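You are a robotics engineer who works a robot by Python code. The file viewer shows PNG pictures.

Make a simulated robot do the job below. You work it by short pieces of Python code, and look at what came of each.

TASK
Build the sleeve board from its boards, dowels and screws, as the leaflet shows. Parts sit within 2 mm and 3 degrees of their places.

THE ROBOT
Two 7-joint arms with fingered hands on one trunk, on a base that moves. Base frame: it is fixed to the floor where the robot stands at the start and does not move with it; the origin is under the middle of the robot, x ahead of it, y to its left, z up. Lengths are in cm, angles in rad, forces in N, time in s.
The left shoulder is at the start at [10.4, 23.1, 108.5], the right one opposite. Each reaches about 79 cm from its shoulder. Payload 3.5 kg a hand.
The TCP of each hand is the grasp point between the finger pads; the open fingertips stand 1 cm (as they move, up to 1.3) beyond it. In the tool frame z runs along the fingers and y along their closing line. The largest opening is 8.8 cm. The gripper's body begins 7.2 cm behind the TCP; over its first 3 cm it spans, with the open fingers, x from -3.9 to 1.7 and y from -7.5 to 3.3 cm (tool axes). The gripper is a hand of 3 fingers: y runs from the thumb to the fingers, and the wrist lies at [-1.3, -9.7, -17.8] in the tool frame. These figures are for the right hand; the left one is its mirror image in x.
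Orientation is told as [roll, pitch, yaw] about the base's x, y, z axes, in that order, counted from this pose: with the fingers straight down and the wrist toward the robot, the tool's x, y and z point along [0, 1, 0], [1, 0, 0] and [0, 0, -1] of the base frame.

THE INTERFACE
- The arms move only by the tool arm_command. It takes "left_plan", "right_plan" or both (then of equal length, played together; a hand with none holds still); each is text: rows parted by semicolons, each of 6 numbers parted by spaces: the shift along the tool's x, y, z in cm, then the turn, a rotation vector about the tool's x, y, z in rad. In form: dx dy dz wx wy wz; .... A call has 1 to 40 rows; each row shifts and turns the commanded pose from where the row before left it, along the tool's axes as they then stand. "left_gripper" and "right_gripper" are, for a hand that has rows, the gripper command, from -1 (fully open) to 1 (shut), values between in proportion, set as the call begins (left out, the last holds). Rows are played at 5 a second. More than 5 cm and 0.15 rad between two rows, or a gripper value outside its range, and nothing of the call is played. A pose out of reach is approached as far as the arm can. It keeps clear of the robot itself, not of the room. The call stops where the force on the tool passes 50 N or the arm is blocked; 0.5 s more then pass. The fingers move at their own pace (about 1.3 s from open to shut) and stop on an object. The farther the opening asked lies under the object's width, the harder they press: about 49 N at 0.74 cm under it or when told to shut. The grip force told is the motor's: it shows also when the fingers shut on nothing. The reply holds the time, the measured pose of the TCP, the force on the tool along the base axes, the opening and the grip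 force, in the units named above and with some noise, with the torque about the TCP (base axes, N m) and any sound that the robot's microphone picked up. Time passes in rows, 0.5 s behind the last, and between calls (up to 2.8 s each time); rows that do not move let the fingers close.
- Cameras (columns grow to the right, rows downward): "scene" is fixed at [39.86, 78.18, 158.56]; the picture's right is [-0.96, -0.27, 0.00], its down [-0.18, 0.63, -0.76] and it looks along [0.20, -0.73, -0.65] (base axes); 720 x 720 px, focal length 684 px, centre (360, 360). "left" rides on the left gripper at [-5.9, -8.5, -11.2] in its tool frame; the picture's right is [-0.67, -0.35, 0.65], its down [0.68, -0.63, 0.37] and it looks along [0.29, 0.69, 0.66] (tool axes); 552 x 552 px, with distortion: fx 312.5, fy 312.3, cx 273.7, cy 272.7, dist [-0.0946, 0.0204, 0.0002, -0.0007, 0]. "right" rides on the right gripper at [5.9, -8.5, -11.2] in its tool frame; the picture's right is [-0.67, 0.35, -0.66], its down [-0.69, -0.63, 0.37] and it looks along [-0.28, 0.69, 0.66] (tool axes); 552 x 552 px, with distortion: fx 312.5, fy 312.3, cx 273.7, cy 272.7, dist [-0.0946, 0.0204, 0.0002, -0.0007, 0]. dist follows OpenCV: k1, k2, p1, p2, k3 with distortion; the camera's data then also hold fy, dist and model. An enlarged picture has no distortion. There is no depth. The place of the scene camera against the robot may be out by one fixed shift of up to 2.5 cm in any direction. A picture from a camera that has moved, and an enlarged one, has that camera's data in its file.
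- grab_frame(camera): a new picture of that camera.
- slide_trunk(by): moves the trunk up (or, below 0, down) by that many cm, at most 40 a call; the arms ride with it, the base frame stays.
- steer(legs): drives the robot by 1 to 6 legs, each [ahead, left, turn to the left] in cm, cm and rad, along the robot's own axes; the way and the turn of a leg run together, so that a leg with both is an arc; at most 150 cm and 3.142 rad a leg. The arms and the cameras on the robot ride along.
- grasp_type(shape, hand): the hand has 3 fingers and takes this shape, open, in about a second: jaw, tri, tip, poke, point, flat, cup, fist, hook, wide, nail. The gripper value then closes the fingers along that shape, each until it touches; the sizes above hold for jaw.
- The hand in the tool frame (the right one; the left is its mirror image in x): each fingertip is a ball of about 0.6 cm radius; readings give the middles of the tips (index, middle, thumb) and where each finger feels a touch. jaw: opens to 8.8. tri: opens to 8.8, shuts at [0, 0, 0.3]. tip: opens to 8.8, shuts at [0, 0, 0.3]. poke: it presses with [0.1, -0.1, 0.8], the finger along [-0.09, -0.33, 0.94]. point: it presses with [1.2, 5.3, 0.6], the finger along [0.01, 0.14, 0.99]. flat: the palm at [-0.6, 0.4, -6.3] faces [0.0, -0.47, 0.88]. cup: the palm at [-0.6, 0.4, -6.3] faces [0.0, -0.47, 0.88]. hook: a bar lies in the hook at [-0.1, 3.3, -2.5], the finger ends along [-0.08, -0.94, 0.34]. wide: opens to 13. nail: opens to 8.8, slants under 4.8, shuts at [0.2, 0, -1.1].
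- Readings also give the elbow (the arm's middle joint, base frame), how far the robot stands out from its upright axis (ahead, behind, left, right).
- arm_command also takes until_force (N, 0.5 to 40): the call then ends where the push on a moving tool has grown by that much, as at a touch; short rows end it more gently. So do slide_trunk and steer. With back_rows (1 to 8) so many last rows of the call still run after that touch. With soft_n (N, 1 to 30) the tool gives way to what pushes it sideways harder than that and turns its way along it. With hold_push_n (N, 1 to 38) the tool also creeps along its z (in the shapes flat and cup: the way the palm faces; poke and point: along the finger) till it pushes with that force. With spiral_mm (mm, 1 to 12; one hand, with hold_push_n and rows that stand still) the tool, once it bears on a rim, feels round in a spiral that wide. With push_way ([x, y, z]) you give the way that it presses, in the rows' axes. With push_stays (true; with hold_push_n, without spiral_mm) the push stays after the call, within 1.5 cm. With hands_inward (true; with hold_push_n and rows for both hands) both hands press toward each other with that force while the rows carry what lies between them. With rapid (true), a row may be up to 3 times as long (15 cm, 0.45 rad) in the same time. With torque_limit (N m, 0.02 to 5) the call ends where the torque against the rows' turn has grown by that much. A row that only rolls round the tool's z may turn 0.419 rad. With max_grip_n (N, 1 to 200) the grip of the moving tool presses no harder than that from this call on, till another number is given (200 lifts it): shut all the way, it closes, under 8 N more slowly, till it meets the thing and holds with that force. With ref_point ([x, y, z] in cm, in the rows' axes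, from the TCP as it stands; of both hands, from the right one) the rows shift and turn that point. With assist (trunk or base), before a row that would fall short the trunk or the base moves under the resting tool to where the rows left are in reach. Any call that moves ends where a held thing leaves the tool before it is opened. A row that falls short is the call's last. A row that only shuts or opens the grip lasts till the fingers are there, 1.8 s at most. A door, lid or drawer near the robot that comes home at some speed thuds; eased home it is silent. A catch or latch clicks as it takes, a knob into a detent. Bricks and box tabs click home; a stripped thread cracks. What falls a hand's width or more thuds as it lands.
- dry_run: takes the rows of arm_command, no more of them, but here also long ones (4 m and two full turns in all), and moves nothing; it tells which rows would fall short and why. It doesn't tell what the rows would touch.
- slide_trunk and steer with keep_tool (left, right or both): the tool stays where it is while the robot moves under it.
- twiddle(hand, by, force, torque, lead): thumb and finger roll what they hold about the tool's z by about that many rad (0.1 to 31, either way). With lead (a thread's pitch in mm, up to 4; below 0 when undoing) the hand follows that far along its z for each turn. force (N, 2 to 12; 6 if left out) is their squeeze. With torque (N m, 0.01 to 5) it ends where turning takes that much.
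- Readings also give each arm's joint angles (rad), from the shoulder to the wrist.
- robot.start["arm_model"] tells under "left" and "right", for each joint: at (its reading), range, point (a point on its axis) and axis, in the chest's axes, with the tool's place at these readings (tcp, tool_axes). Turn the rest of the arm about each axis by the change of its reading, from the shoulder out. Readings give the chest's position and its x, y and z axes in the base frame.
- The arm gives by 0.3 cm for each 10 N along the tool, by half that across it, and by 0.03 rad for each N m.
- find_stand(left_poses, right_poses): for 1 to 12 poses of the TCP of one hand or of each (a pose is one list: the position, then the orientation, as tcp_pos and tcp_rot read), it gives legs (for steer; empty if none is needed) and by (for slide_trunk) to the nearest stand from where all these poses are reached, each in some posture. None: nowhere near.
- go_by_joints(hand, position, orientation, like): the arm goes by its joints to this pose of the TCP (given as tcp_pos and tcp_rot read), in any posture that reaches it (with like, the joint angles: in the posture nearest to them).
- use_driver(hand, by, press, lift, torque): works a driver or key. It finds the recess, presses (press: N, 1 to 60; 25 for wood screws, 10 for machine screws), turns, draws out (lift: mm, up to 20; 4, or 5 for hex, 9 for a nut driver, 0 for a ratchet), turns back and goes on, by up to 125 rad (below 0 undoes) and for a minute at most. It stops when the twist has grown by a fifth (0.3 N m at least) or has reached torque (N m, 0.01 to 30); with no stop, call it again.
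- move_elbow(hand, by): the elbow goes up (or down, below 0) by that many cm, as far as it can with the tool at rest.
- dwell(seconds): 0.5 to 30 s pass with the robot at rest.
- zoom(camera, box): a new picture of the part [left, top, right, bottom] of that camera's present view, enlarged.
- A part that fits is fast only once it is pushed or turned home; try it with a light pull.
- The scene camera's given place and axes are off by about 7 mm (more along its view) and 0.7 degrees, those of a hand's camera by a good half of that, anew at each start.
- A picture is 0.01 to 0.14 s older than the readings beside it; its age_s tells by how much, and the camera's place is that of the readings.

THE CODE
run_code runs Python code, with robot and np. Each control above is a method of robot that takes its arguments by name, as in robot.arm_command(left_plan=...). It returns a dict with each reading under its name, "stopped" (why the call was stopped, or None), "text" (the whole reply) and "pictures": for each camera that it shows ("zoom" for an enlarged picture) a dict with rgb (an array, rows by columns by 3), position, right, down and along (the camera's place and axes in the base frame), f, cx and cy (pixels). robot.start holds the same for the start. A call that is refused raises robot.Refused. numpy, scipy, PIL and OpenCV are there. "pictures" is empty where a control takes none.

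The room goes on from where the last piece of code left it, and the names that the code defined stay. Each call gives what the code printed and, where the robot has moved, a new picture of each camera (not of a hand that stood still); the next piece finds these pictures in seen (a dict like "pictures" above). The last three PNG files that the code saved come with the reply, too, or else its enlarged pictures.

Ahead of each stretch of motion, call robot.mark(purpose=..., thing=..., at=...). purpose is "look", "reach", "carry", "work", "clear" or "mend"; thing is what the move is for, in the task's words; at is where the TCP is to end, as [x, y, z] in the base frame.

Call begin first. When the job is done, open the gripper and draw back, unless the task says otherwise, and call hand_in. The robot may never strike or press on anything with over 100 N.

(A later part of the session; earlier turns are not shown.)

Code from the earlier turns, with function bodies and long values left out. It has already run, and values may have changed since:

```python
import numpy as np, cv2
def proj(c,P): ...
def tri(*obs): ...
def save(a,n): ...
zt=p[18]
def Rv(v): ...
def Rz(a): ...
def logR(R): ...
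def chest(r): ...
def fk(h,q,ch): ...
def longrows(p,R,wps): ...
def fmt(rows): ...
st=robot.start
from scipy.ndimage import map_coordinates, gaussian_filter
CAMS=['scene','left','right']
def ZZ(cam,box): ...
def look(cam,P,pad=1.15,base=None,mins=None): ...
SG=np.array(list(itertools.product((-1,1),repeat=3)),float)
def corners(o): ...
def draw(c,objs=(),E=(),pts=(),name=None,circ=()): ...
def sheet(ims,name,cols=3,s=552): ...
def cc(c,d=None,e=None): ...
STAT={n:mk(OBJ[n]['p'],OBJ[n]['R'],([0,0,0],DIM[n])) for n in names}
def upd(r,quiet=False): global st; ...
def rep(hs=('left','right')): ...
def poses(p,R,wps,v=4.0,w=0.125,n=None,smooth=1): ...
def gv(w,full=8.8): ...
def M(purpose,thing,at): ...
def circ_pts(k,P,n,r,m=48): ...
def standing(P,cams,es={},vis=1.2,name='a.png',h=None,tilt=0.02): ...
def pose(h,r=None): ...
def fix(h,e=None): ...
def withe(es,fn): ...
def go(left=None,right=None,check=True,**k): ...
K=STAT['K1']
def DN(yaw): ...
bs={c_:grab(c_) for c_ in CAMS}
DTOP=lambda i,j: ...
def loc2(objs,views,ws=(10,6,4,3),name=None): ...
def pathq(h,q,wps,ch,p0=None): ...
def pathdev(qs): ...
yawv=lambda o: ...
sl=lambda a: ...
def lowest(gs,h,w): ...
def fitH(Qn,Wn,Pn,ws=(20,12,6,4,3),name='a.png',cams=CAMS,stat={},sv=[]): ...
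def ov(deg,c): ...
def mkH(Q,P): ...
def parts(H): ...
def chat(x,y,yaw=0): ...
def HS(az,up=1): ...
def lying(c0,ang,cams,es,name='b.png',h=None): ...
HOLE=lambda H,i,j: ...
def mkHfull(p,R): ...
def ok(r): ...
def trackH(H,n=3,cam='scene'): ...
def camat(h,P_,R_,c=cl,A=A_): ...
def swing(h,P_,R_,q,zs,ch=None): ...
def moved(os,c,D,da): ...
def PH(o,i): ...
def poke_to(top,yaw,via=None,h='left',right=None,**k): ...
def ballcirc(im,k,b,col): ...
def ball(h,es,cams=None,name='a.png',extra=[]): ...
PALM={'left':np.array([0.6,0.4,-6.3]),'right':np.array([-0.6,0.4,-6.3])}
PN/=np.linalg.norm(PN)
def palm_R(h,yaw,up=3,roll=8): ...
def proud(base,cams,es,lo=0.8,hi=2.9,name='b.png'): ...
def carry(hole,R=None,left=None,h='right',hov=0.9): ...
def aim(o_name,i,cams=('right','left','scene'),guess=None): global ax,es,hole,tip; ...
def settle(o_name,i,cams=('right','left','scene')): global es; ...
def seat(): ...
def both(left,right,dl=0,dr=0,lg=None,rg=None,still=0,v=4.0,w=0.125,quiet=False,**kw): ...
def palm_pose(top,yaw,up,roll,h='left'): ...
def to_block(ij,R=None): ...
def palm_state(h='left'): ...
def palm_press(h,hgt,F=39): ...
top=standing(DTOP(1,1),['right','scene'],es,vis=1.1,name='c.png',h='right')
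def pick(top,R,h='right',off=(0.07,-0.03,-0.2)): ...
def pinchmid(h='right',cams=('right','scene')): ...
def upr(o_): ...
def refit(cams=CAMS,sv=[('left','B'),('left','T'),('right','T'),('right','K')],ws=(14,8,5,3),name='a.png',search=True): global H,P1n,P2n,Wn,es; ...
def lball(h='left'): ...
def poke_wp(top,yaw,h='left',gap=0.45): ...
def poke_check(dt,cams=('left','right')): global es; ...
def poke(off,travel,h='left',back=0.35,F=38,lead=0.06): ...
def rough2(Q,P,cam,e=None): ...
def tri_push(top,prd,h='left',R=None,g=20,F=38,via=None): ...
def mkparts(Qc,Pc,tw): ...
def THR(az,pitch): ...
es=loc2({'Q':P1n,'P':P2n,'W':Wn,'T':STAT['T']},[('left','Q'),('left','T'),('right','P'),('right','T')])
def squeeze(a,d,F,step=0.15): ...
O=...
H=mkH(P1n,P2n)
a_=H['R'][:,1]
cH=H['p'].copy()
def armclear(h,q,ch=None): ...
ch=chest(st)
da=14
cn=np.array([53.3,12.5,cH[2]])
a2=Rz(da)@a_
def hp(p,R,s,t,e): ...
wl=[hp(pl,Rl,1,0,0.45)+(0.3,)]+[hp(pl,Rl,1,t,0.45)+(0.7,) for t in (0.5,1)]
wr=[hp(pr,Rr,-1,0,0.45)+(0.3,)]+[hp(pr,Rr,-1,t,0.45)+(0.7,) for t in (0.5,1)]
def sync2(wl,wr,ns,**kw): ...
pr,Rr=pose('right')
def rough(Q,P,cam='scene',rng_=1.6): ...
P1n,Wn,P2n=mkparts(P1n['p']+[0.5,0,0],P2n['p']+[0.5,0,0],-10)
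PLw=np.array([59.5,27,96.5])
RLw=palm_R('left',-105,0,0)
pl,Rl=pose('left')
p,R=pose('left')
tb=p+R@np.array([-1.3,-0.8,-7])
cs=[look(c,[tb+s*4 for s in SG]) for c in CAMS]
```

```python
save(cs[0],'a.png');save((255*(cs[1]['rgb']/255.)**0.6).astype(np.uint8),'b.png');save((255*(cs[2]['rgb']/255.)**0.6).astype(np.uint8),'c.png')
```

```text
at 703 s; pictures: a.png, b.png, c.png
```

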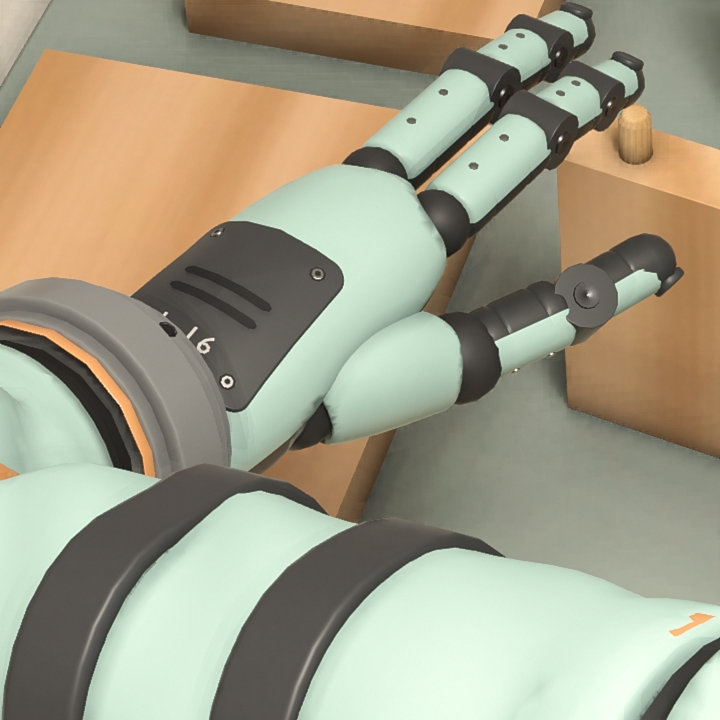

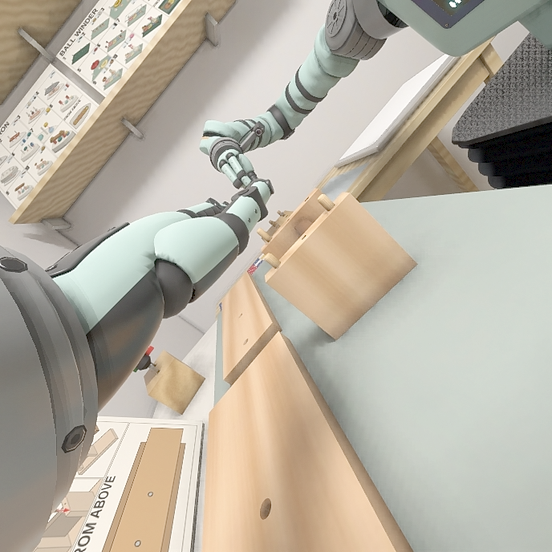

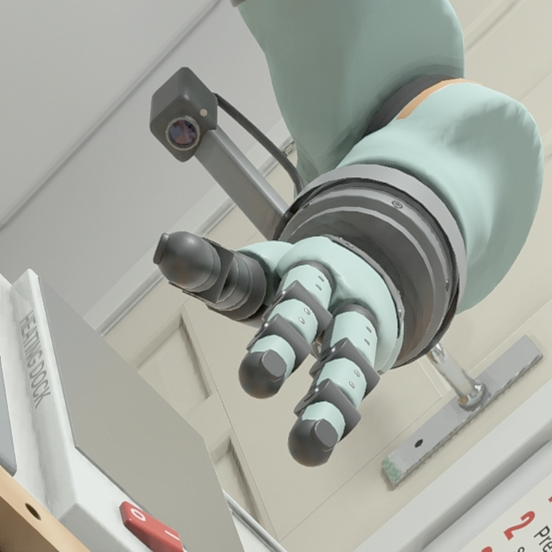

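```python
ks=[cc(c,None,es.get(c['cam'])) for c in cs];p,R=fix('left',es['left'])
mcp,e1=tri((ks[0],454,358),(ks[1],221,238),(ks[2],240,293));bas,e2=tri((ks[0],318,410),(ks[1],168,283));ip,e3=tri((ks[0],586,312),(ks[2],212,283),(ks[1],246,205))
for n_,X,e_ in (('base',bas,e2),('mcp',mcp,e1),('ip',ip,e3)): t=R.T@(X-p);print(n_,t,e_,'below palm plane %.2f'%((t-PALM['left'])@PN))
ims=[]
for c,k in zip(cs,ks):
    im=(255*(c['rgb']/255.)**0.6).astype(np.uint8).copy()
    for X,r_ in ((bas,1.0),(mcp,0.95)):
        n=X-k['position'];n/=np.linalg.norm(n)
        for q_ in circ_pts(k,X,n,r_,80)[1]: cv2.circle(im,(int(q_[0]),int(q_[1])),1,(255,0,0),-1)
    ims.append(im)
sheet(ims,'a.png')
b_,m_=R.T@(bas-p),R.T@(mcp-p);d_=(m_-b_)/np.linalg.norm(m_-b_);t=np.array([-1.22,-0.4,-5.93])-b_;print('len',np.linalg.norm(m_-b_),'earlier touch: along',t@d_,'radial',t-d_*(t@d_),np.linalg.norm(t-d_*(t@d_)))
```

```text
est left [59.459 26.894 96.569] [  -0.21  -27.96 -104.86] read [59.39, 26.79, 96.65]
base [-0.927 -2.267 -7.867] [0.122, 0.122] below palm plane -0.13
mcp [-2.003  0.227 -5.831] [0.268, 0.149, 0.208] below palm plane 0.49
ip [-3.247  2.536 -4.44 ] [0.601, 0.472, 0.282] below palm plane 0.63
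len 3.3941772729731303 earlier touch: along 2.6261602493829574 radial [ 0.54  -0.063  0.362] 0.6528781187842769
at 703 s; pictures: a.png
```

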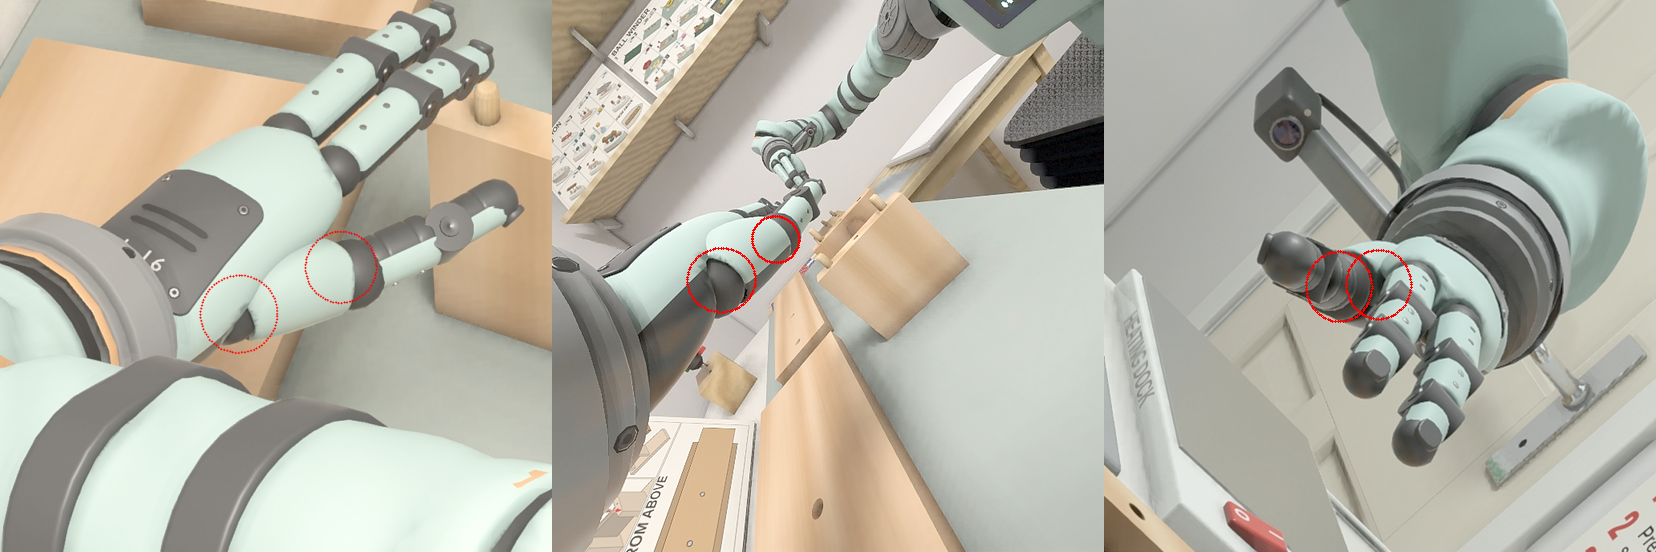

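```python
TA=np.array([-1.7,-0.5,-6.5])
def hover(ij,R=None,via=None,left=None):
    R=DN(40) if R is None else R;pre=DTOP(*ij)+[0,0,1.2];M('reach','dowel',pre)
    w=(via or [])+[(pre+[0,0,2.5],R),(pre,R,1.5)]
    ok(go(right=w,still=1,quiet=True,**({'left':left} if left else {})))
def pick2(ij,depth=0.5):
    global es,top
    es=loc2({'K':K,'T':STAT['T'],'P':P2n},[('right','K'),('right','T')]);p,R=fix('right',es['right'])
    top=standing(DTOP(*ij),['right','scene'],es,vis=1.1,name='c.png',h='right',tilt=0.05);dn=np.r_[top[3:5],-1];dn/=np.linalg.norm(dn)
    assert np.linalg.norm(top[:3]-DTOP(*ij))<0.3
    m_=pinchmid();mt=R.T@(m_-p);print('mid in tool',mt);mt=np.array([0.5*mt[0]+0.03,0.5*mt[1]-0.01,0.33])
    pin=top[:3]+dn*depth;d_=pin-(p+R@mt);print('go',d_)
    rows=[np.r_[d_[:2]*0.7,d_[2]*0.25],np.r_[d_[:2]*0.3,d_[2]*0.25],[0,0,d_[2]*0.25],[0,0,d_[2]*0.25]]
    r=ok(upd(robot.arm_command(right_plan=fmt([np.r_[R.T@np.array(d),0,0,0] for d in rows]),until_force=3),True));assert not r['stopped']
    es=loc2({'K':K,'T':STAT['T']},[('right','K'),('right','T')]);p,R=fix('right',es['right']);e_=R.T@(pin-(p+R@mt));print('left over (tool)',e_)
    r=ok(upd(robot.arm_command(right_plan=fmt([np.r_[e_[0],0,0,0,0,0]*(abs(e_[0])>0.05)]+[np.zeros(6)]*4),right_gripper=1.0,max_grip_n=5),True));rep(('right',));print(st['right_fingertips'])
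    t=st['right_touch'];assert t[0] and t[2] and t[0][1]-t[2][1]>0.5
hover((1,0));pick2((1,0))
```

```text
e right [ 0.168 -0.066  0.059] [-1.6  0.8  1.8]
  [('r:K', 6, 0.33), ('r:T', 5, 0.13)]
est right [ 54.731 -20.056  94.455] [-0.07 -0.11 40.04] read [54.74, -20.06, 94.58]
dowel top [ 54.518 -20.172  93.258   0.02    0.002] [(35, 74), (49, 74)]
ball [ 55.737 -19.097  94.183] model [ 55.836 -19.194  94.068] [(17, 40), (11, 40)] in tool [0.088 1.386 0.275]
ball [ 53.436 -20.938  94.191] model [ 53.581 -21.049  94.232] [(16, 40), (23, 40)] in tool [ 0.158 -1.559  0.261]
mid in tool [ 0.123 -0.086  0.268]
go [-0.105 -0.151 -1.367]
 e right [ 0.079 -0.02   0.132] [-0.9  1.7  2.2]
  [('r:K', 6, 0.2), ('r:T', 5, 0.19)]
est right [ 54.621 -20.218  93.064] [ 0.04 -0.07 40.07] read [54.62, -20.2, 93.05]
left over (tool) [ 0.005  0.011 -0.024]
t 708.7 stopped: None
  right [54.63, -20.2, 93.09] [ 0.  -0.1 40.2] F [-0.7, 0.4, 1.1] M [-0.01, 0.01, 0.04] w 0.0 gf 5.4 elb [24.16, -44.18, 110.22] q [ 1.18  1.61 -0.8   1.99  2.   -1.1   0.31]
  | right_touch: [[0.02, 0.36, 0.45], -, [0.05, -0.45, 0.33]]
  | right joints allow a turn about the tool's z of: [1.745, -1.222]
  | stops so far: 3
[[0.04, 0.67, 0.4], [-0.67, -0.27, -4.63], [-0.01, -0.89, 0.31]]
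at 709 s; pictures: scene, right, left, c.png, a.png, b.png
```

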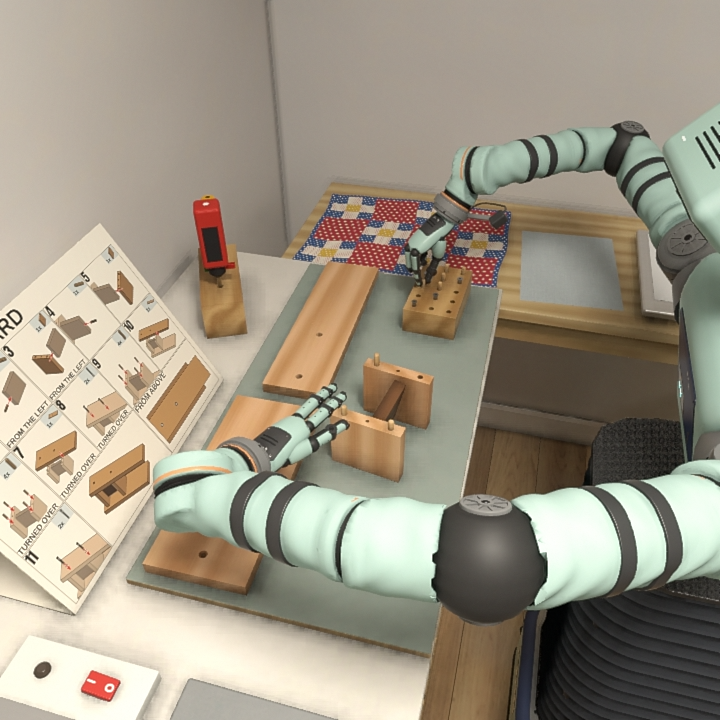

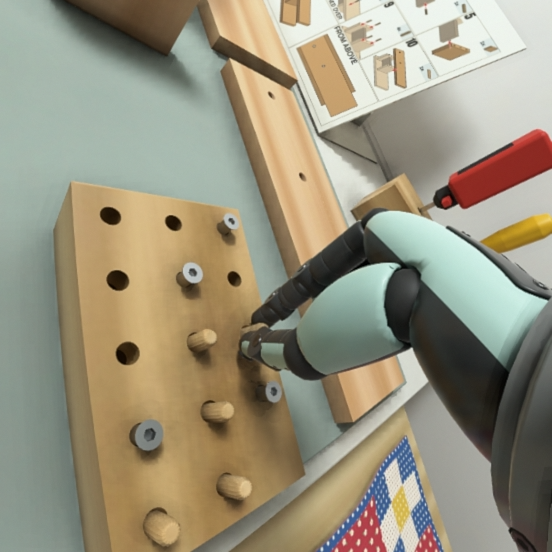

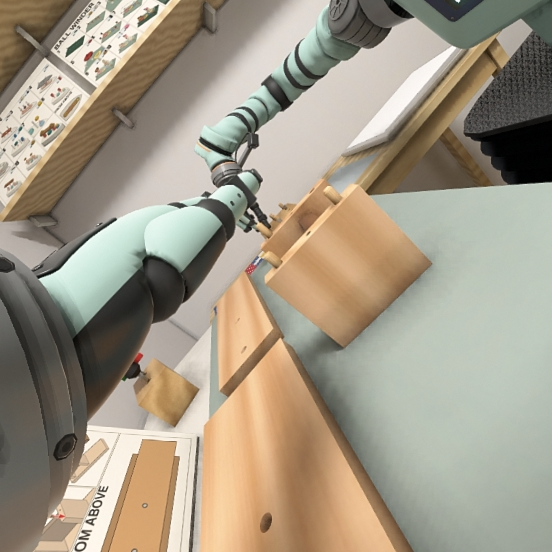

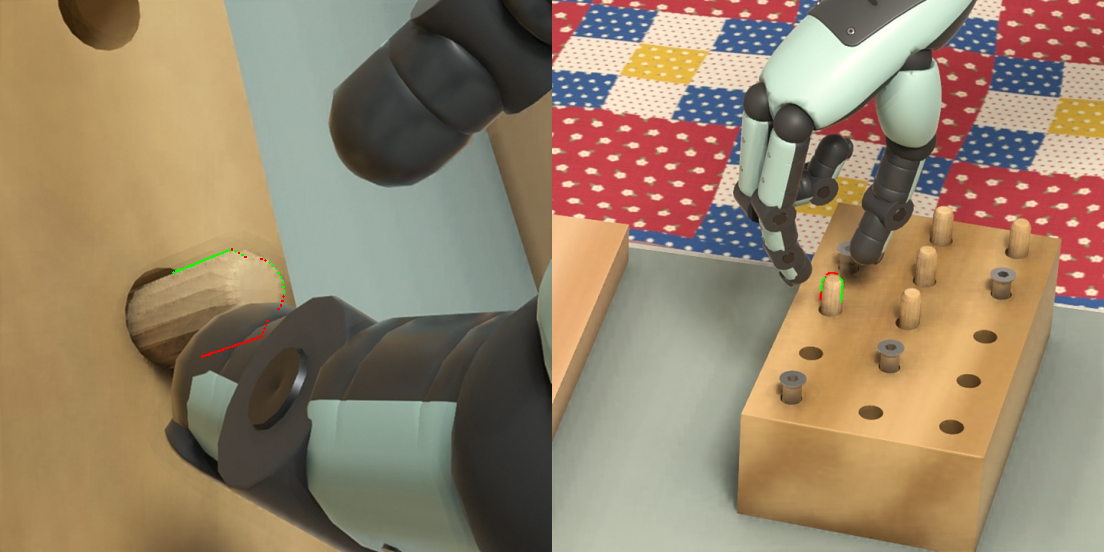

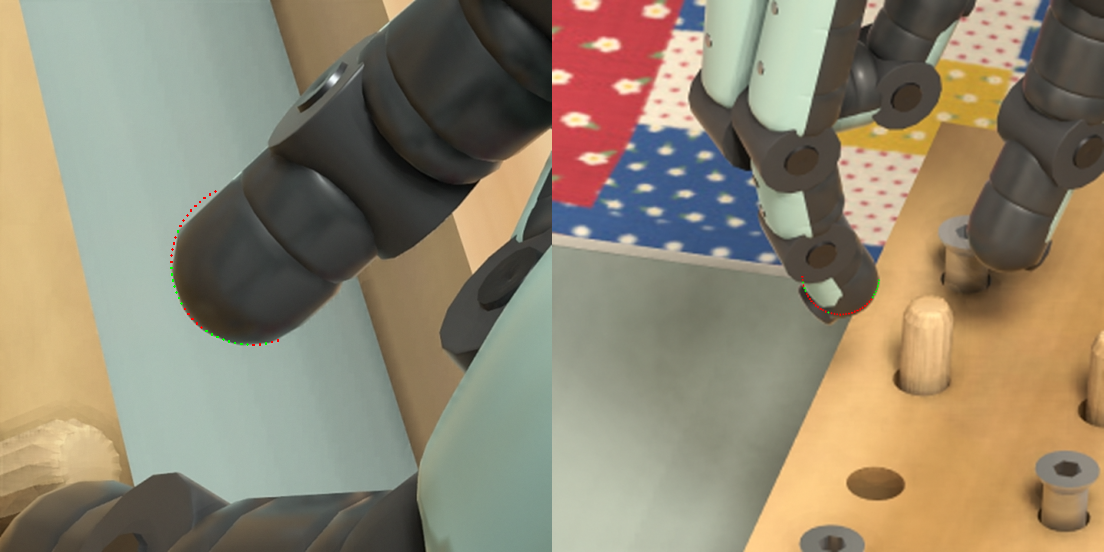

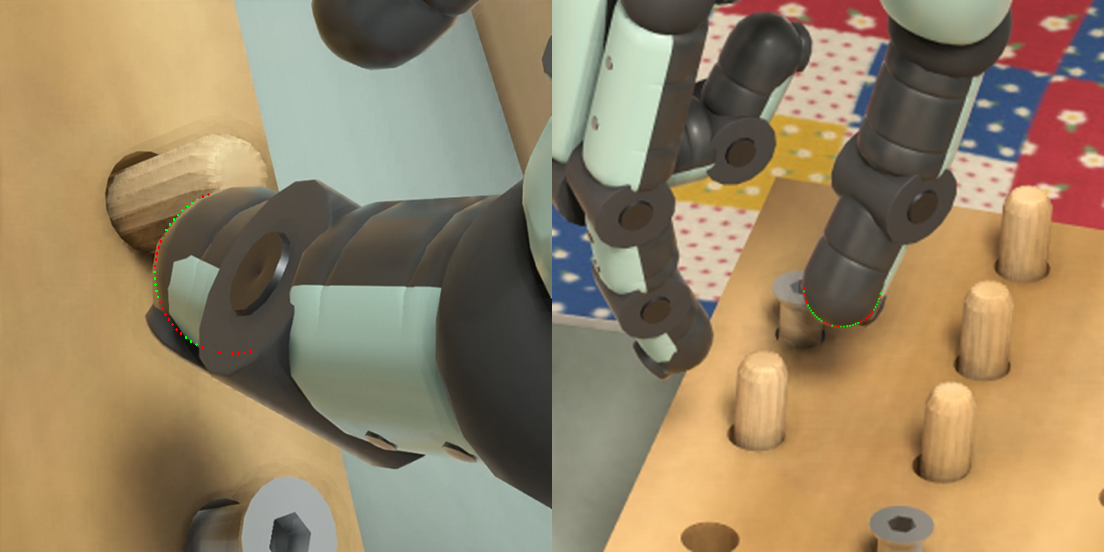

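```python
def carry(hole,R=None,left=None,h='right',hov=0.9,ztop=None):
    p,R0=pose(h);R=R0 if R is None else R;pt=hole+[0,0,hov]-R@np.array([0.03,-0.03,2.83]);d=pt-p;d[2]=0;d/=np.linalg.norm(d);zc=hole[2]+5.4
    w=[(p+[0,0,2.0],R0,0.8),(p+[0,0,3.5],R0,1.5),(np.r_[(p+d*5)[:2],zc-1.5],R0,3),(np.r_[(p+d*12)[:2],zc],R),(np.r_[(pt-d*2)[:2],zc],R),(pt,R,1.3)]
    M('carry','dowel',pt);r=ok(go(**{h:w},**({'left':left} if left else {}),still=1));assert not r['stopped']
carry(PH(P2n,-1))
refit(name=None);aim('P',-1)
```

```text
rows 17
t 714.2 stopped: None
  right [49.73, 8.3, 99.85] [ 0.   0.  40.2] F [-0.3, 0.2, 0.2] M [0.01, 0.01, 0.01] w 0.28 gf 2.7 elb [40.63, -27.37, 113.2] q [ 1.84  0.89 -1.08  2.06  1.78 -1.56  1.39]
  | right_touch: [[0.05, 0.31, 0.4], -, [0.01, -0.55, 0.27]]
  | right joints allow a turn about the tool's z of: [1.92, -1.745]
  | stops so far: 3
rough shift [-0.1  0.   0. ] turn 1.0
Q [54.25  18.489 91.675] d [ 0.021  0.04  -0.   ] drot [-0.   -0.    0.49] sd [0.006 0.009 1.   ] [5.73 5.73 0.09]
W [53.461 12.92  91.628] d [-0.042 -0.192 -0.047] drot [-0.29  1.8   0.53] sd [0.022 0.034 0.034] [0.5  0.23 0.26]
P [52.853  7.75  91.675] d [ 0.107 -0.01   0.   ] drot [-0.    0.    0.37] sd [0.006 0.011 1.   ] [5.73 5.73 0.1 ]
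 e left [-0.013 -0.063 -0.151] [-1.4  1.7 -1.6]
 e right [ 0.052 -0.08   0.087] [-0.5 -0.4  0.1]
  [('s:Q', 9, 0.54), ('s:W', 2, 0.45), ('s:P', 9, 0.51), ('l:Q', 5, 0.29), ('l:W', 1, 0.17), ('l:P', 4, 0.32), ('r:Q', 9, 0.18), ('r:W', 5, 0.37), ('r:P', 8, 0.16), ('l:B', 4, 0.29), ('l:T', 8, 0.09), ('r:T', 3, 0.1), ('r:K', 0, None)]
H [53.552 13.12  91.675] yaw -7.41 spacing 10.829 Q,P along web -5.62 5.2 web twist -10.13
est right [49.628  8.261 99.939] [-0.04 -0.03 40.19] read [49.73, 8.3, 99.85]
dowel tip [49.486  8.218 96.965] axis [0.031 0.004 1.   ] [(39, 108), (50, 108), (38, 108)] in tool [ 0.061 -0.137  2.973] [-0.017  0.027 -0.999]
hole [49.587  8.17  96.143  0.405] [(18, 48), (33, 48)]
off [-0.096  0.04   0.79 ] [-0.101  0.048  0.822]
at 714 s; pictures: scene, right, b.png
```

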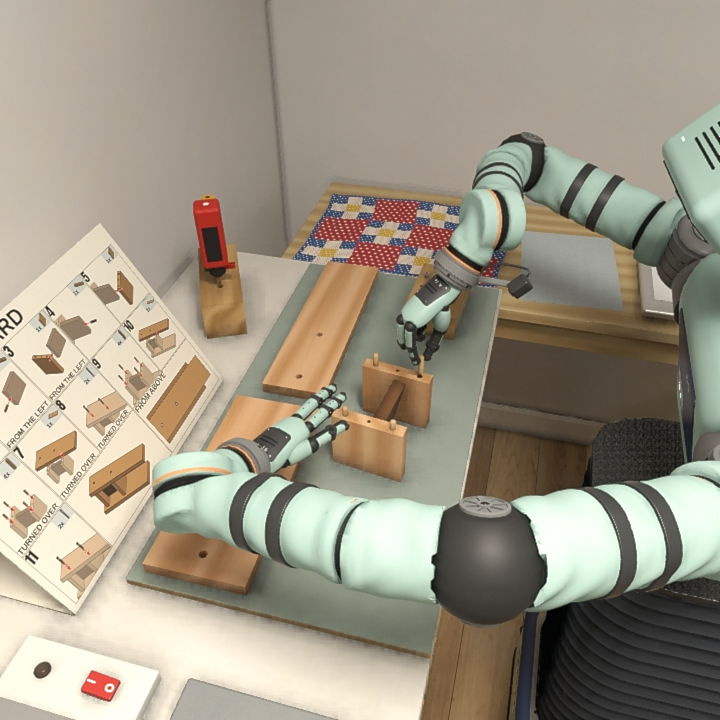

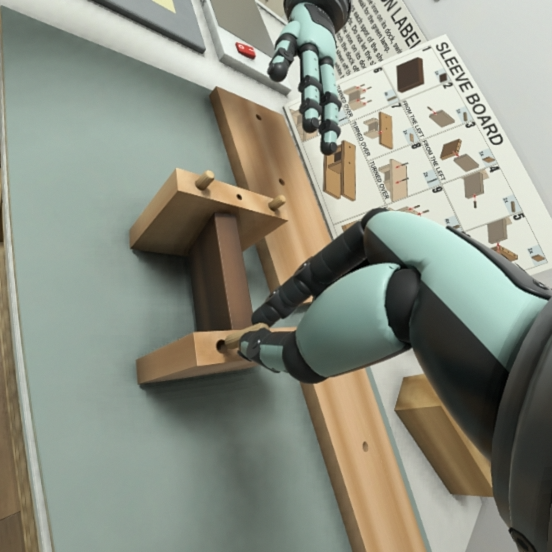

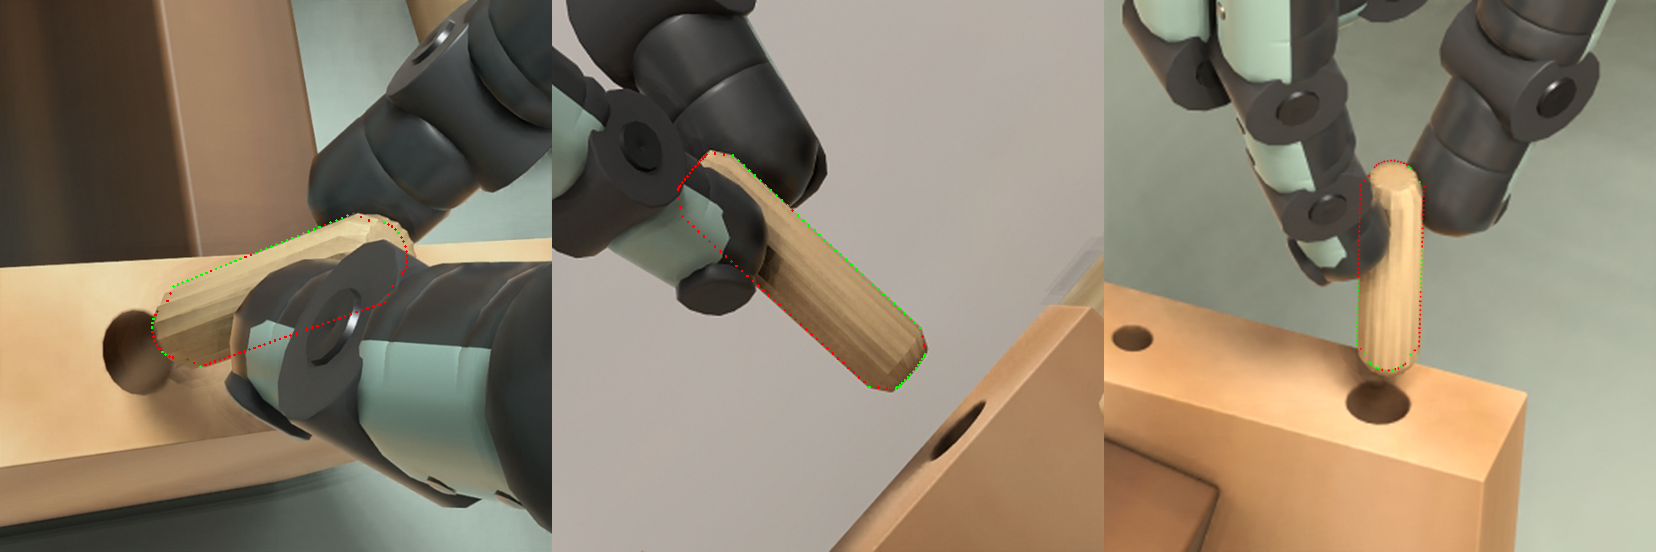

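```python
settle('P',-1);seat()
```

```text
e left [-0.032 -0.03  -0.147] [ 0.2  2.4 -1.4]
 e right [ 0.08  -0.096 -0.071] [-0.9 -1.  -0.3]
  [('l:Q', 5, 0.32), ('l:P', 4, 0.4), ('r:Q', 9, 0.16), ('r:P', 7, 0.33), ('r:W', 4, 0.65), ('r:T', 3, 0.13)]
est right [49.591  8.205 99.42 ] [-1.09 -0.98 39.7 ] read [49.59, 8.18, 99.31]
dowel tip [49.512  8.132 96.479] axis [0.012 0.055 0.998] [(25, 108), (53, 108), (34, 108)] in tool [ 0.05  -0.157  2.939] [ 0.016  0.061 -0.998]
hole [49.583  8.172 96.138  0.401] [(15, 48), (31, 48)]
off [-0.069 -0.046  0.303] [-0.071 -0.041  0.34 ]
in by 0.45 [-1.8, -0.6, 2.4] stopped in row 9 (right hand): the force on the tool changed by as much as was asked; the commanded pose now lies on the row's line, as far along as the tool got
t 719.1 stopped: None
  right [49.74, 8.42, 98.53] [-1.1 -1.  39.6] F [-0.5, -0.4, -0.2] M [0.01, 0.01, 0.0] w 2.34 gf 0.0 elb [40.6, -27.29, 112.52] q [ 1.82  0.88 -1.1   2.08  1.72 -1.55  1.42]
  | right joints allow a turn about the tool's z of: [1.92, -1.745]
  | stops so far: 3
  tips [[0.04, 1.77, 0.44], [-0.75, -0.29, -3.99], [-0.03, -1.86, 0.25]]
at 719 s; pictures: scene, right, b.png
```

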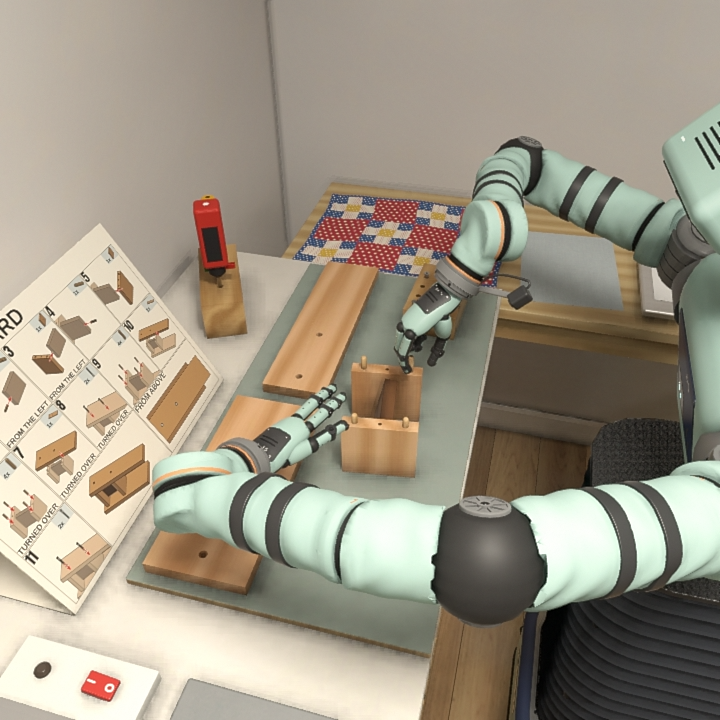

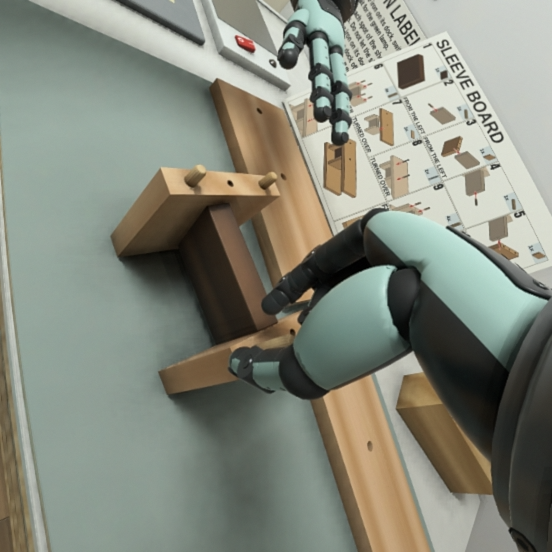

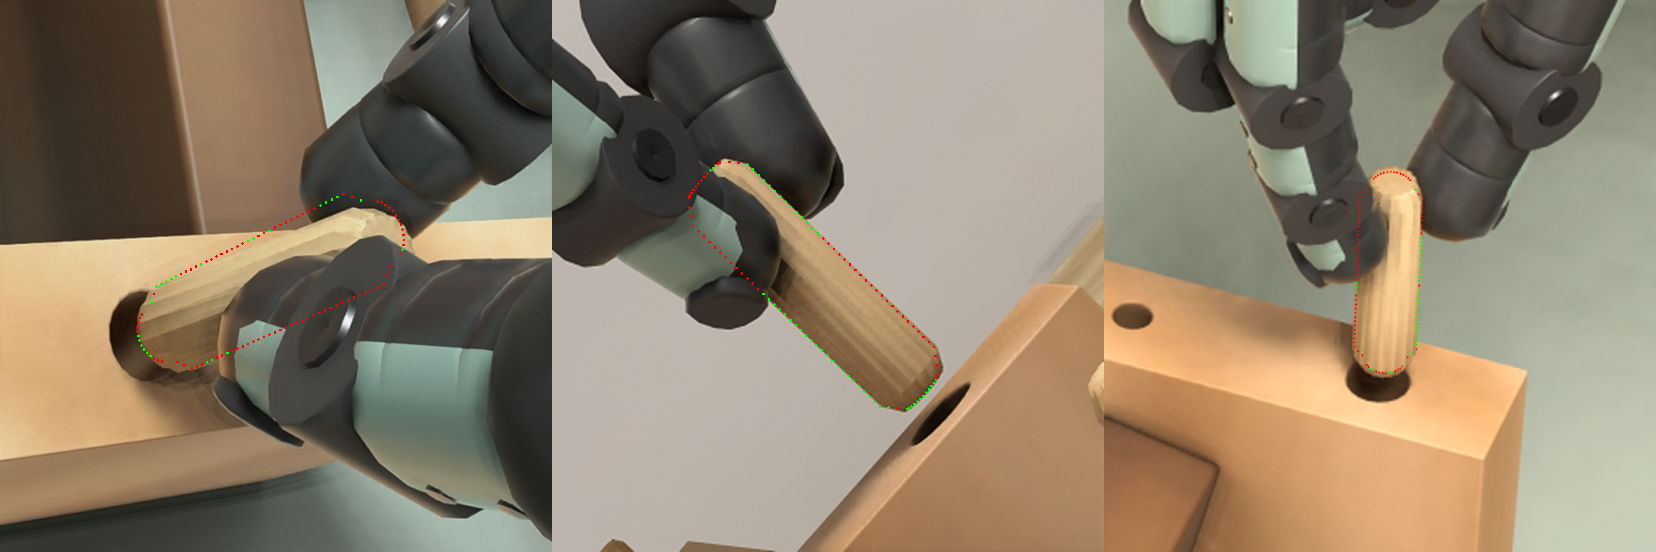

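```python
P1n,Wn,P2n=moved([P1n,Wn,P2n],H['p'],np.array([0.2,0,0]),16)
refit()
cs=[look(c,[PH(P2n,-1)+[0,0,1]+s*2.5 for s in SG]) for c in CAMS];sheet([c['rgb'] for c in cs],'b.png')
```

```text
rough shift [-0.2  0.1  0. ] turn 0.0
Q [52.761 18.574 91.675] d [ 0.018  0.001 -0.   ] drot [ 0.    0.   -0.15] sd [0.009 0.008 1.   ] [5.73 5.73 0.09]
W [53.463 12.921 91.642] d [-0.056 -0.082 -0.033] drot [0.77 1.14 0.17] sd [0.013 0.03  0.018] [0.3  0.19 0.19]
P [54.336  7.882 91.675] d [-0.025  0.016 -0.   ] drot [-0.   0.   0.1] sd [0.007 0.011 1.   ] [5.73 5.73 0.12]
 e left [-0.015 -0.046 -0.15 ] [-1.2  1.7 -1.6]
 e right [-0.065  0.024 -0.114] [-0.3 -1.6  0.5]
  [('s:Q', 4, 0.43), ('s:W', 2, 0.7), ('s:P', 7, 0.44), ('l:Q', 8, 0.21), ('l:W', 2, 0.59), ('l:P', 5, 0.33), ('r:Q', 9, 0.22), ('r:W', 5, 0.41), ('r:P', 6, 0.64), ('l:B', 4, 0.25), ('l:T', 8, 0.18), ('r:T', 3, 0.13), ('r:K', 0, None)]
H [53.549 13.228 91.675] yaw 8.38 spacing 10.808 Q,P along web -5.69 5.11 web twist -9.12
at 719 s; pictures: a.png, b.png
```

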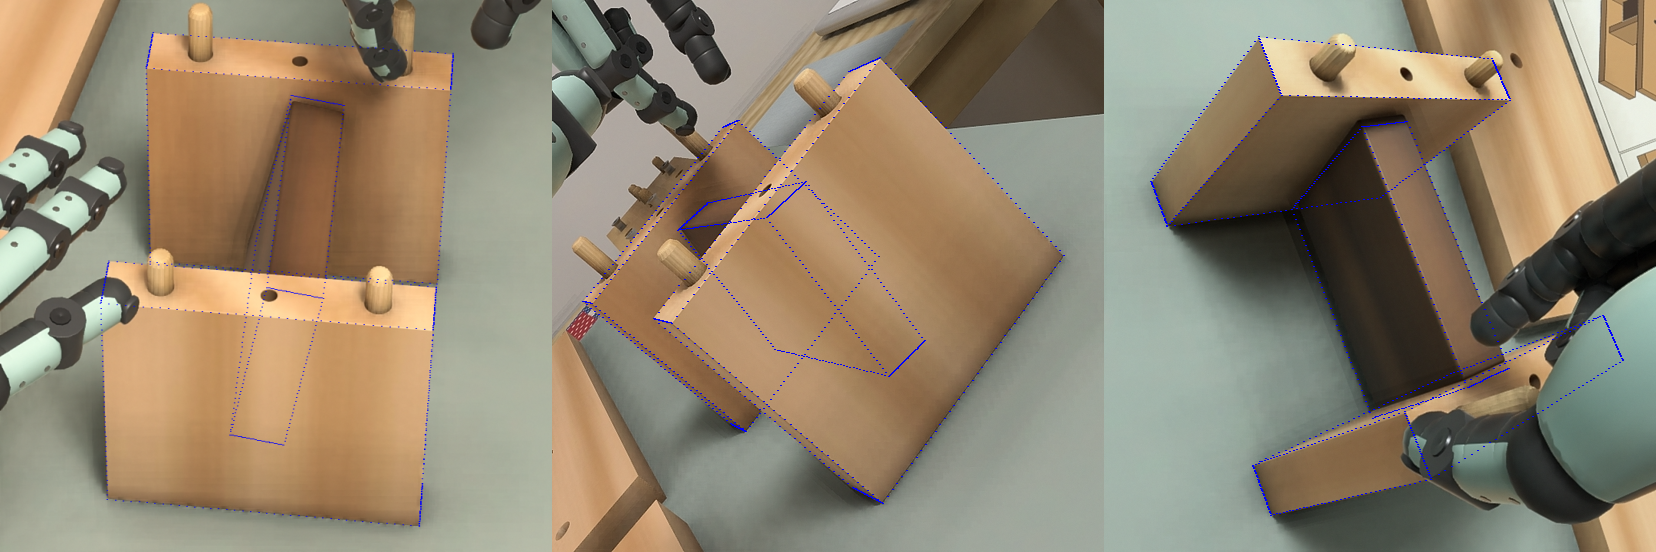

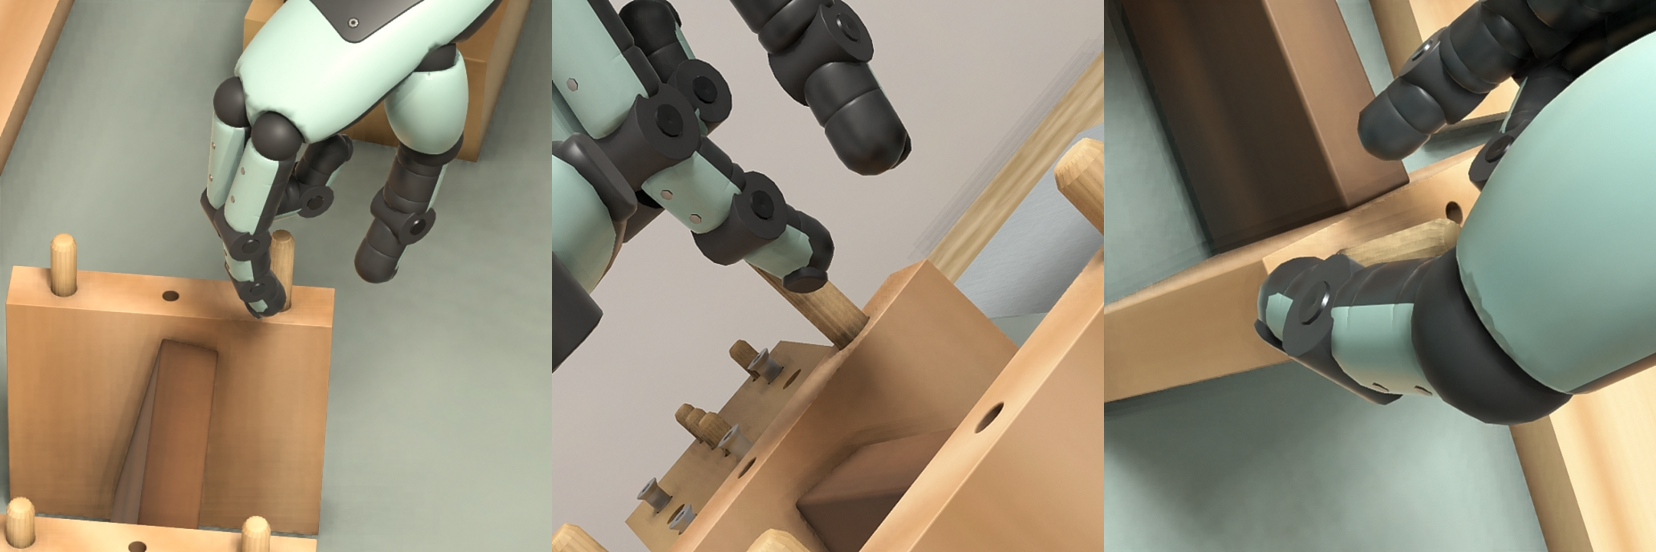

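```python
p,R=fix('left',es['left']);print(st['left_fingertips'])
tb=p+R@np.array([-1.6,0,-6.3]);cs=[look('scene',[tb+s*2.5 for s in SG]),ZZ('left',[120,160,290,330]),look('right',[tb+s*3 for s in SG])];ks=[cc(c,None,es.get(c['cam'])) for c in cs]
def capim(B,Mc,rb=1.0,rm=0.95):
    ims=[]
    for c,k in zip(cs,ks):
        im=(255*(c['rgb']/255.)**0.6).astype(np.uint8).copy()
        for X,r_ in ((p+R@B,rb),(p+R@Mc,rm)):
            n=X-k['position'];n/=np.linalg.norm(n)
            for q_ in circ_pts(k,X,n,r_,60)[1]: cv2.circle(im,(int(q_[0]),int(q_[1])),1,(255,0,0),-1)
        ims.append(im)
    sheet(ims,'a.png',s=640)
capim(np.array([-0.93,-2.27,-7.87]),np.array([-2.0,0.45,-5.95]))
```

```text
est left [59.476 27.01  96.548] [  -0.2   -28.03 -104.88] read [59.6, 27.03, 96.56]
[[-0.94, 8.21, -2.15], [0.97, 8.88, -1.6], [-3.41, 4.72, -3.92]]
at 719 s; pictures: a.png
```

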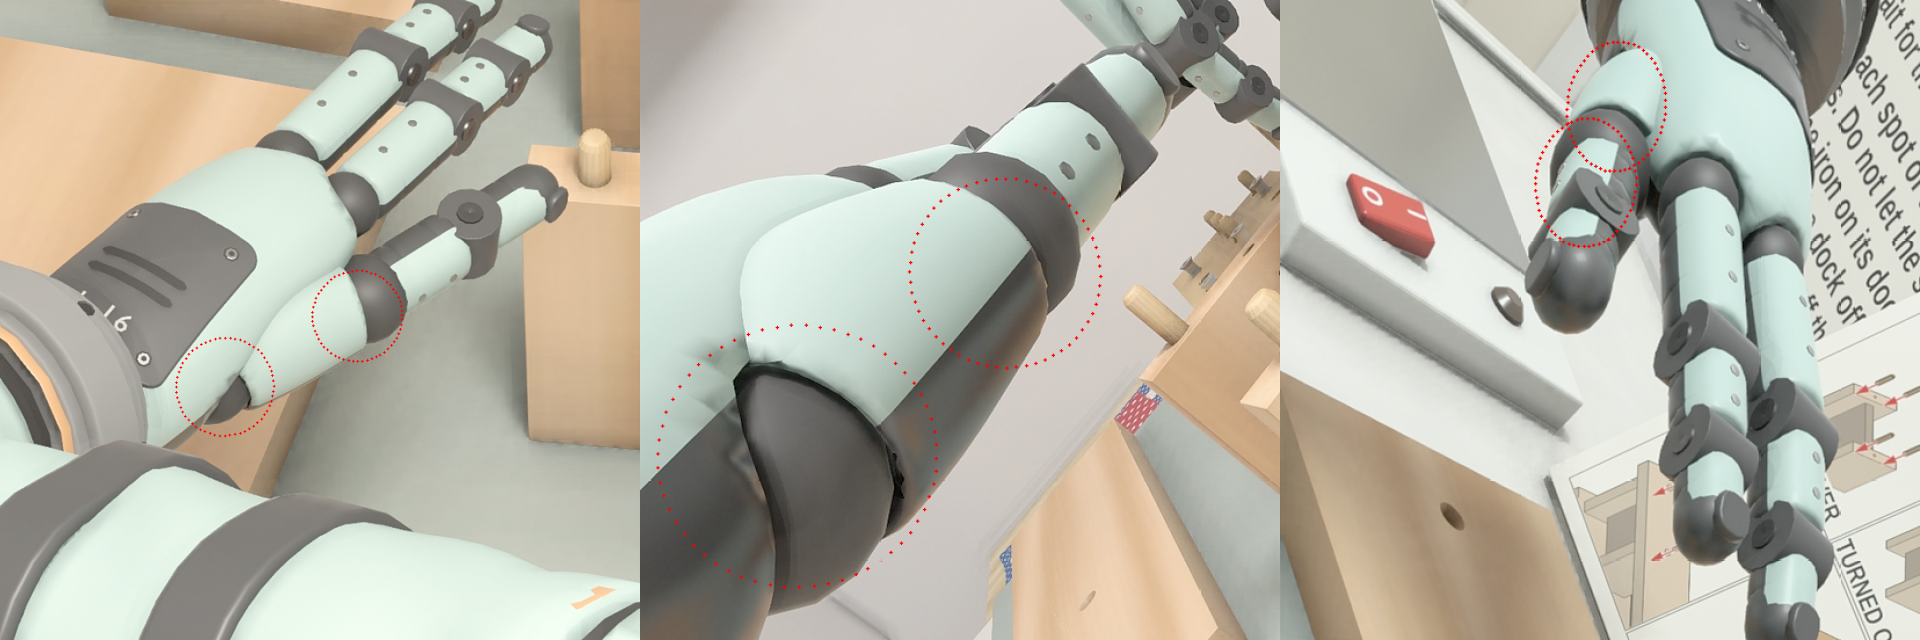

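```python
f0,f1=720/640,552/640
mcp,e1=tri((ks[0],362*f0,300*f0),(ks[1],(988-640)*f1,246*f1),(ks[2],(1603-1280)*f1,158*f1));bas,e2=tri((ks[0],222*f0,380*f0),(ks[1],(772-640)*f1,478*f1))
TB,TM=R.T@(bas-p),R.T@(mcp-p);print(TB,e2,TM,e1,(TB-PALM['left'])@PN,(TM-PALM['left'])@PN);capim(TB,TM,1.0,0.92)
td=(TM-TB)/np.linalg.norm(TM-TB);t=np.array([-1.22,-0.4,-5.93])-TB;print(td,np.linalg.norm(TM-TB),t@td,t-td*(t@td))
```

```text
[-0.712 -2.213 -7.909] [0.099, 0.099] [-2.084  0.712 -6.299] [0.034, 0.114, 0.096] -0.18800320550868146 -0.14614638665825666
[-0.38   0.81   0.446] 3.609716185927286 2.5449327997680116 [ 0.459 -0.249  0.844]
at 719 s; pictures: a.png
```

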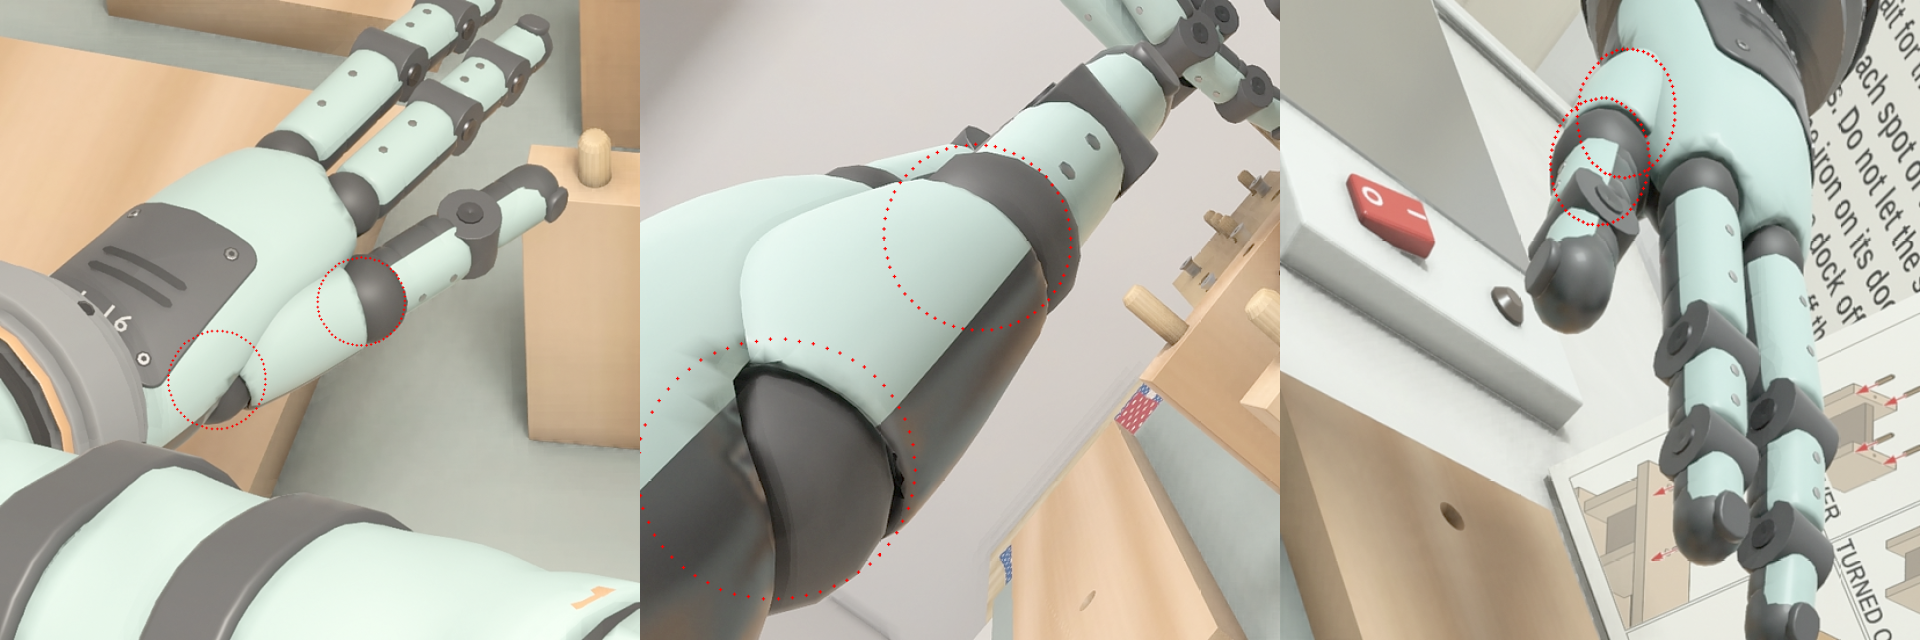

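```python
TA=TB+1.55*td+1.0*PN
def then_pose(top,psi=None,up=0):
    psi=np.degrees(logR(H['R']))[2]-68.4 if psi is None else psi;R_=palm_R('left',psi,up,0);return np.array(top[:3])-R_@TA,R_
dt=proud(PH(P2n,-1),['left','scene'],es,lo=2.2,name=None);dt=PH(P2n,-1)+[0,0,2.7]
pt,R_=then_pose(dt+[0,0,0.6]);pl,Rl=pose('left');pr,Rr=pose('right')
wl=[(pt+[-0.2,3,2.0],R_),(pt,R_,1.5)];wr=[(pr+[0,0,2.8],Rr,1.5),([50,-11,101.5],THR(70,25))]
Q,err,mg,elb,sing=pathq('left',np.array(st['left_joint angles']),wl+[(pt-[0,0,3],R_),then_pose(PH(P2n,1)+[0,0,1]),then_pose(PH(P1n,1)+[0,0,1]),then_pose(PH(P1n,-1)+[0,0,1])],chest(st));print(err,mg,elb);print(Q.round(2)[::2])
print([round(min((P_+Q_@np.array(t_))[2] for t_ in st['left_fingertips'])-0.6,1) for P_,Q_ in poses(pl,Rl,wl)])
M('reach','dowel',pt);both(wl,wr,dl=4,still=1)
def then_check(dt):
    global es
    es=loc2({'Q':P1n,'P':P2n,'W':Wn,'T':STAT['T']},[('left','Q'),('left','P'),('left','W'),('left','T'),('right','Q'),('right','P'),('right','T')]);p,R=fix('left',es['left']);off=p+R@TA-dt[:3];print('thenar - dowel top',off)
    cs=[look(c,[dt[:3]+s*2 for s in SG]) for c in ('left','right')];sheet(withe(es,lambda:[(255*(draw(c,pts=[dt[:3],p+R@TA])/255.)**0.6).astype(np.uint8) for c in cs]),'a.png');return off
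off=then_check(dt)
```

```text
proud 2.34 [0.012 0.002] [(40, 74), (35, 74)]
9.414508973657073e-05 0.332131179935482 114.90372680598774
[[ 2.    1.22 -1.93  1.45 -0.25  1.23  1.07]
 [ 2.1   1.23 -1.93  1.93  0.1   0.29  1.5 ]
 [ 2.1   1.09 -1.85  2.08  0.31 -0.27  1.73]
 [ 1.96  1.   -1.78  2.04  0.25 -0.35  1.75]
 [ 1.95  1.02 -1.82  1.82  0.18 -0.06  1.65]
 [ 1.91  1.29 -1.83  1.98  0.1   0.04  1.58]]
[np.float64(101.5), np.float64(101.5), np.float64(101.5), np.float64(101.5), np.float64(101.5), np.float64(101.5), np.float64(101.5), np.float64(101.1), np.float64(100.4), np.float64(99.8), np.float64(99.6)]
rows 15
t 723.4 stopped: None
  left [54.24, 4.05, 94.62] [ -0.1 -27.8 -60.3] F [0.2, 0.2, 0.2] M [-0.01, 0.03, 0.0] w 0.0 gf 0.1 elb [38.36, 44.31, 117.92] q [ 2.07  1.02 -1.83  2.05  0.3  -0.32  1.76]
  right [49.98, -11.05, 101.45] [  0.1 -25.3  70.5] F [-0.3, 0.0, 0.5] M [0.01, 0.01, 0.01] w 2.37 gf 0.0 elb [23.88, -44.26, 105.16] q [ 0.87  1.47 -0.29  2.05  2.46 -1.02 -0.29]
  | left joints allow a turn about the tool's z of: [5.236, -1.396]
  | right joints allow a turn about the tool's z of: [2.094, -0.873]
  | stops so far: 3
 e left [-0.007 -0.029  0.063] [-2.5 -0.2  1.6]
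 e right [ 0.043 -0.035 -0.043] [0.5 1.  1.4]
  [('l:Q', 0, None), ('l:P', 9, 0.22), ('l:W', 3, 0.55), ('l:T', 6, 0.13), ('r:Q', 8, 0.22), ('r:P', 9, 0.41), ('r:T', 4, 0.11)]
est left [54.259  4.084 94.517] [ -0.06 -27.78 -60.22] read [54.24, 4.05, 94.62]
thenar - dowel top [-0.032 -0.283  0.582]
at 723 s; pictures: scene, right, left, a.png
```

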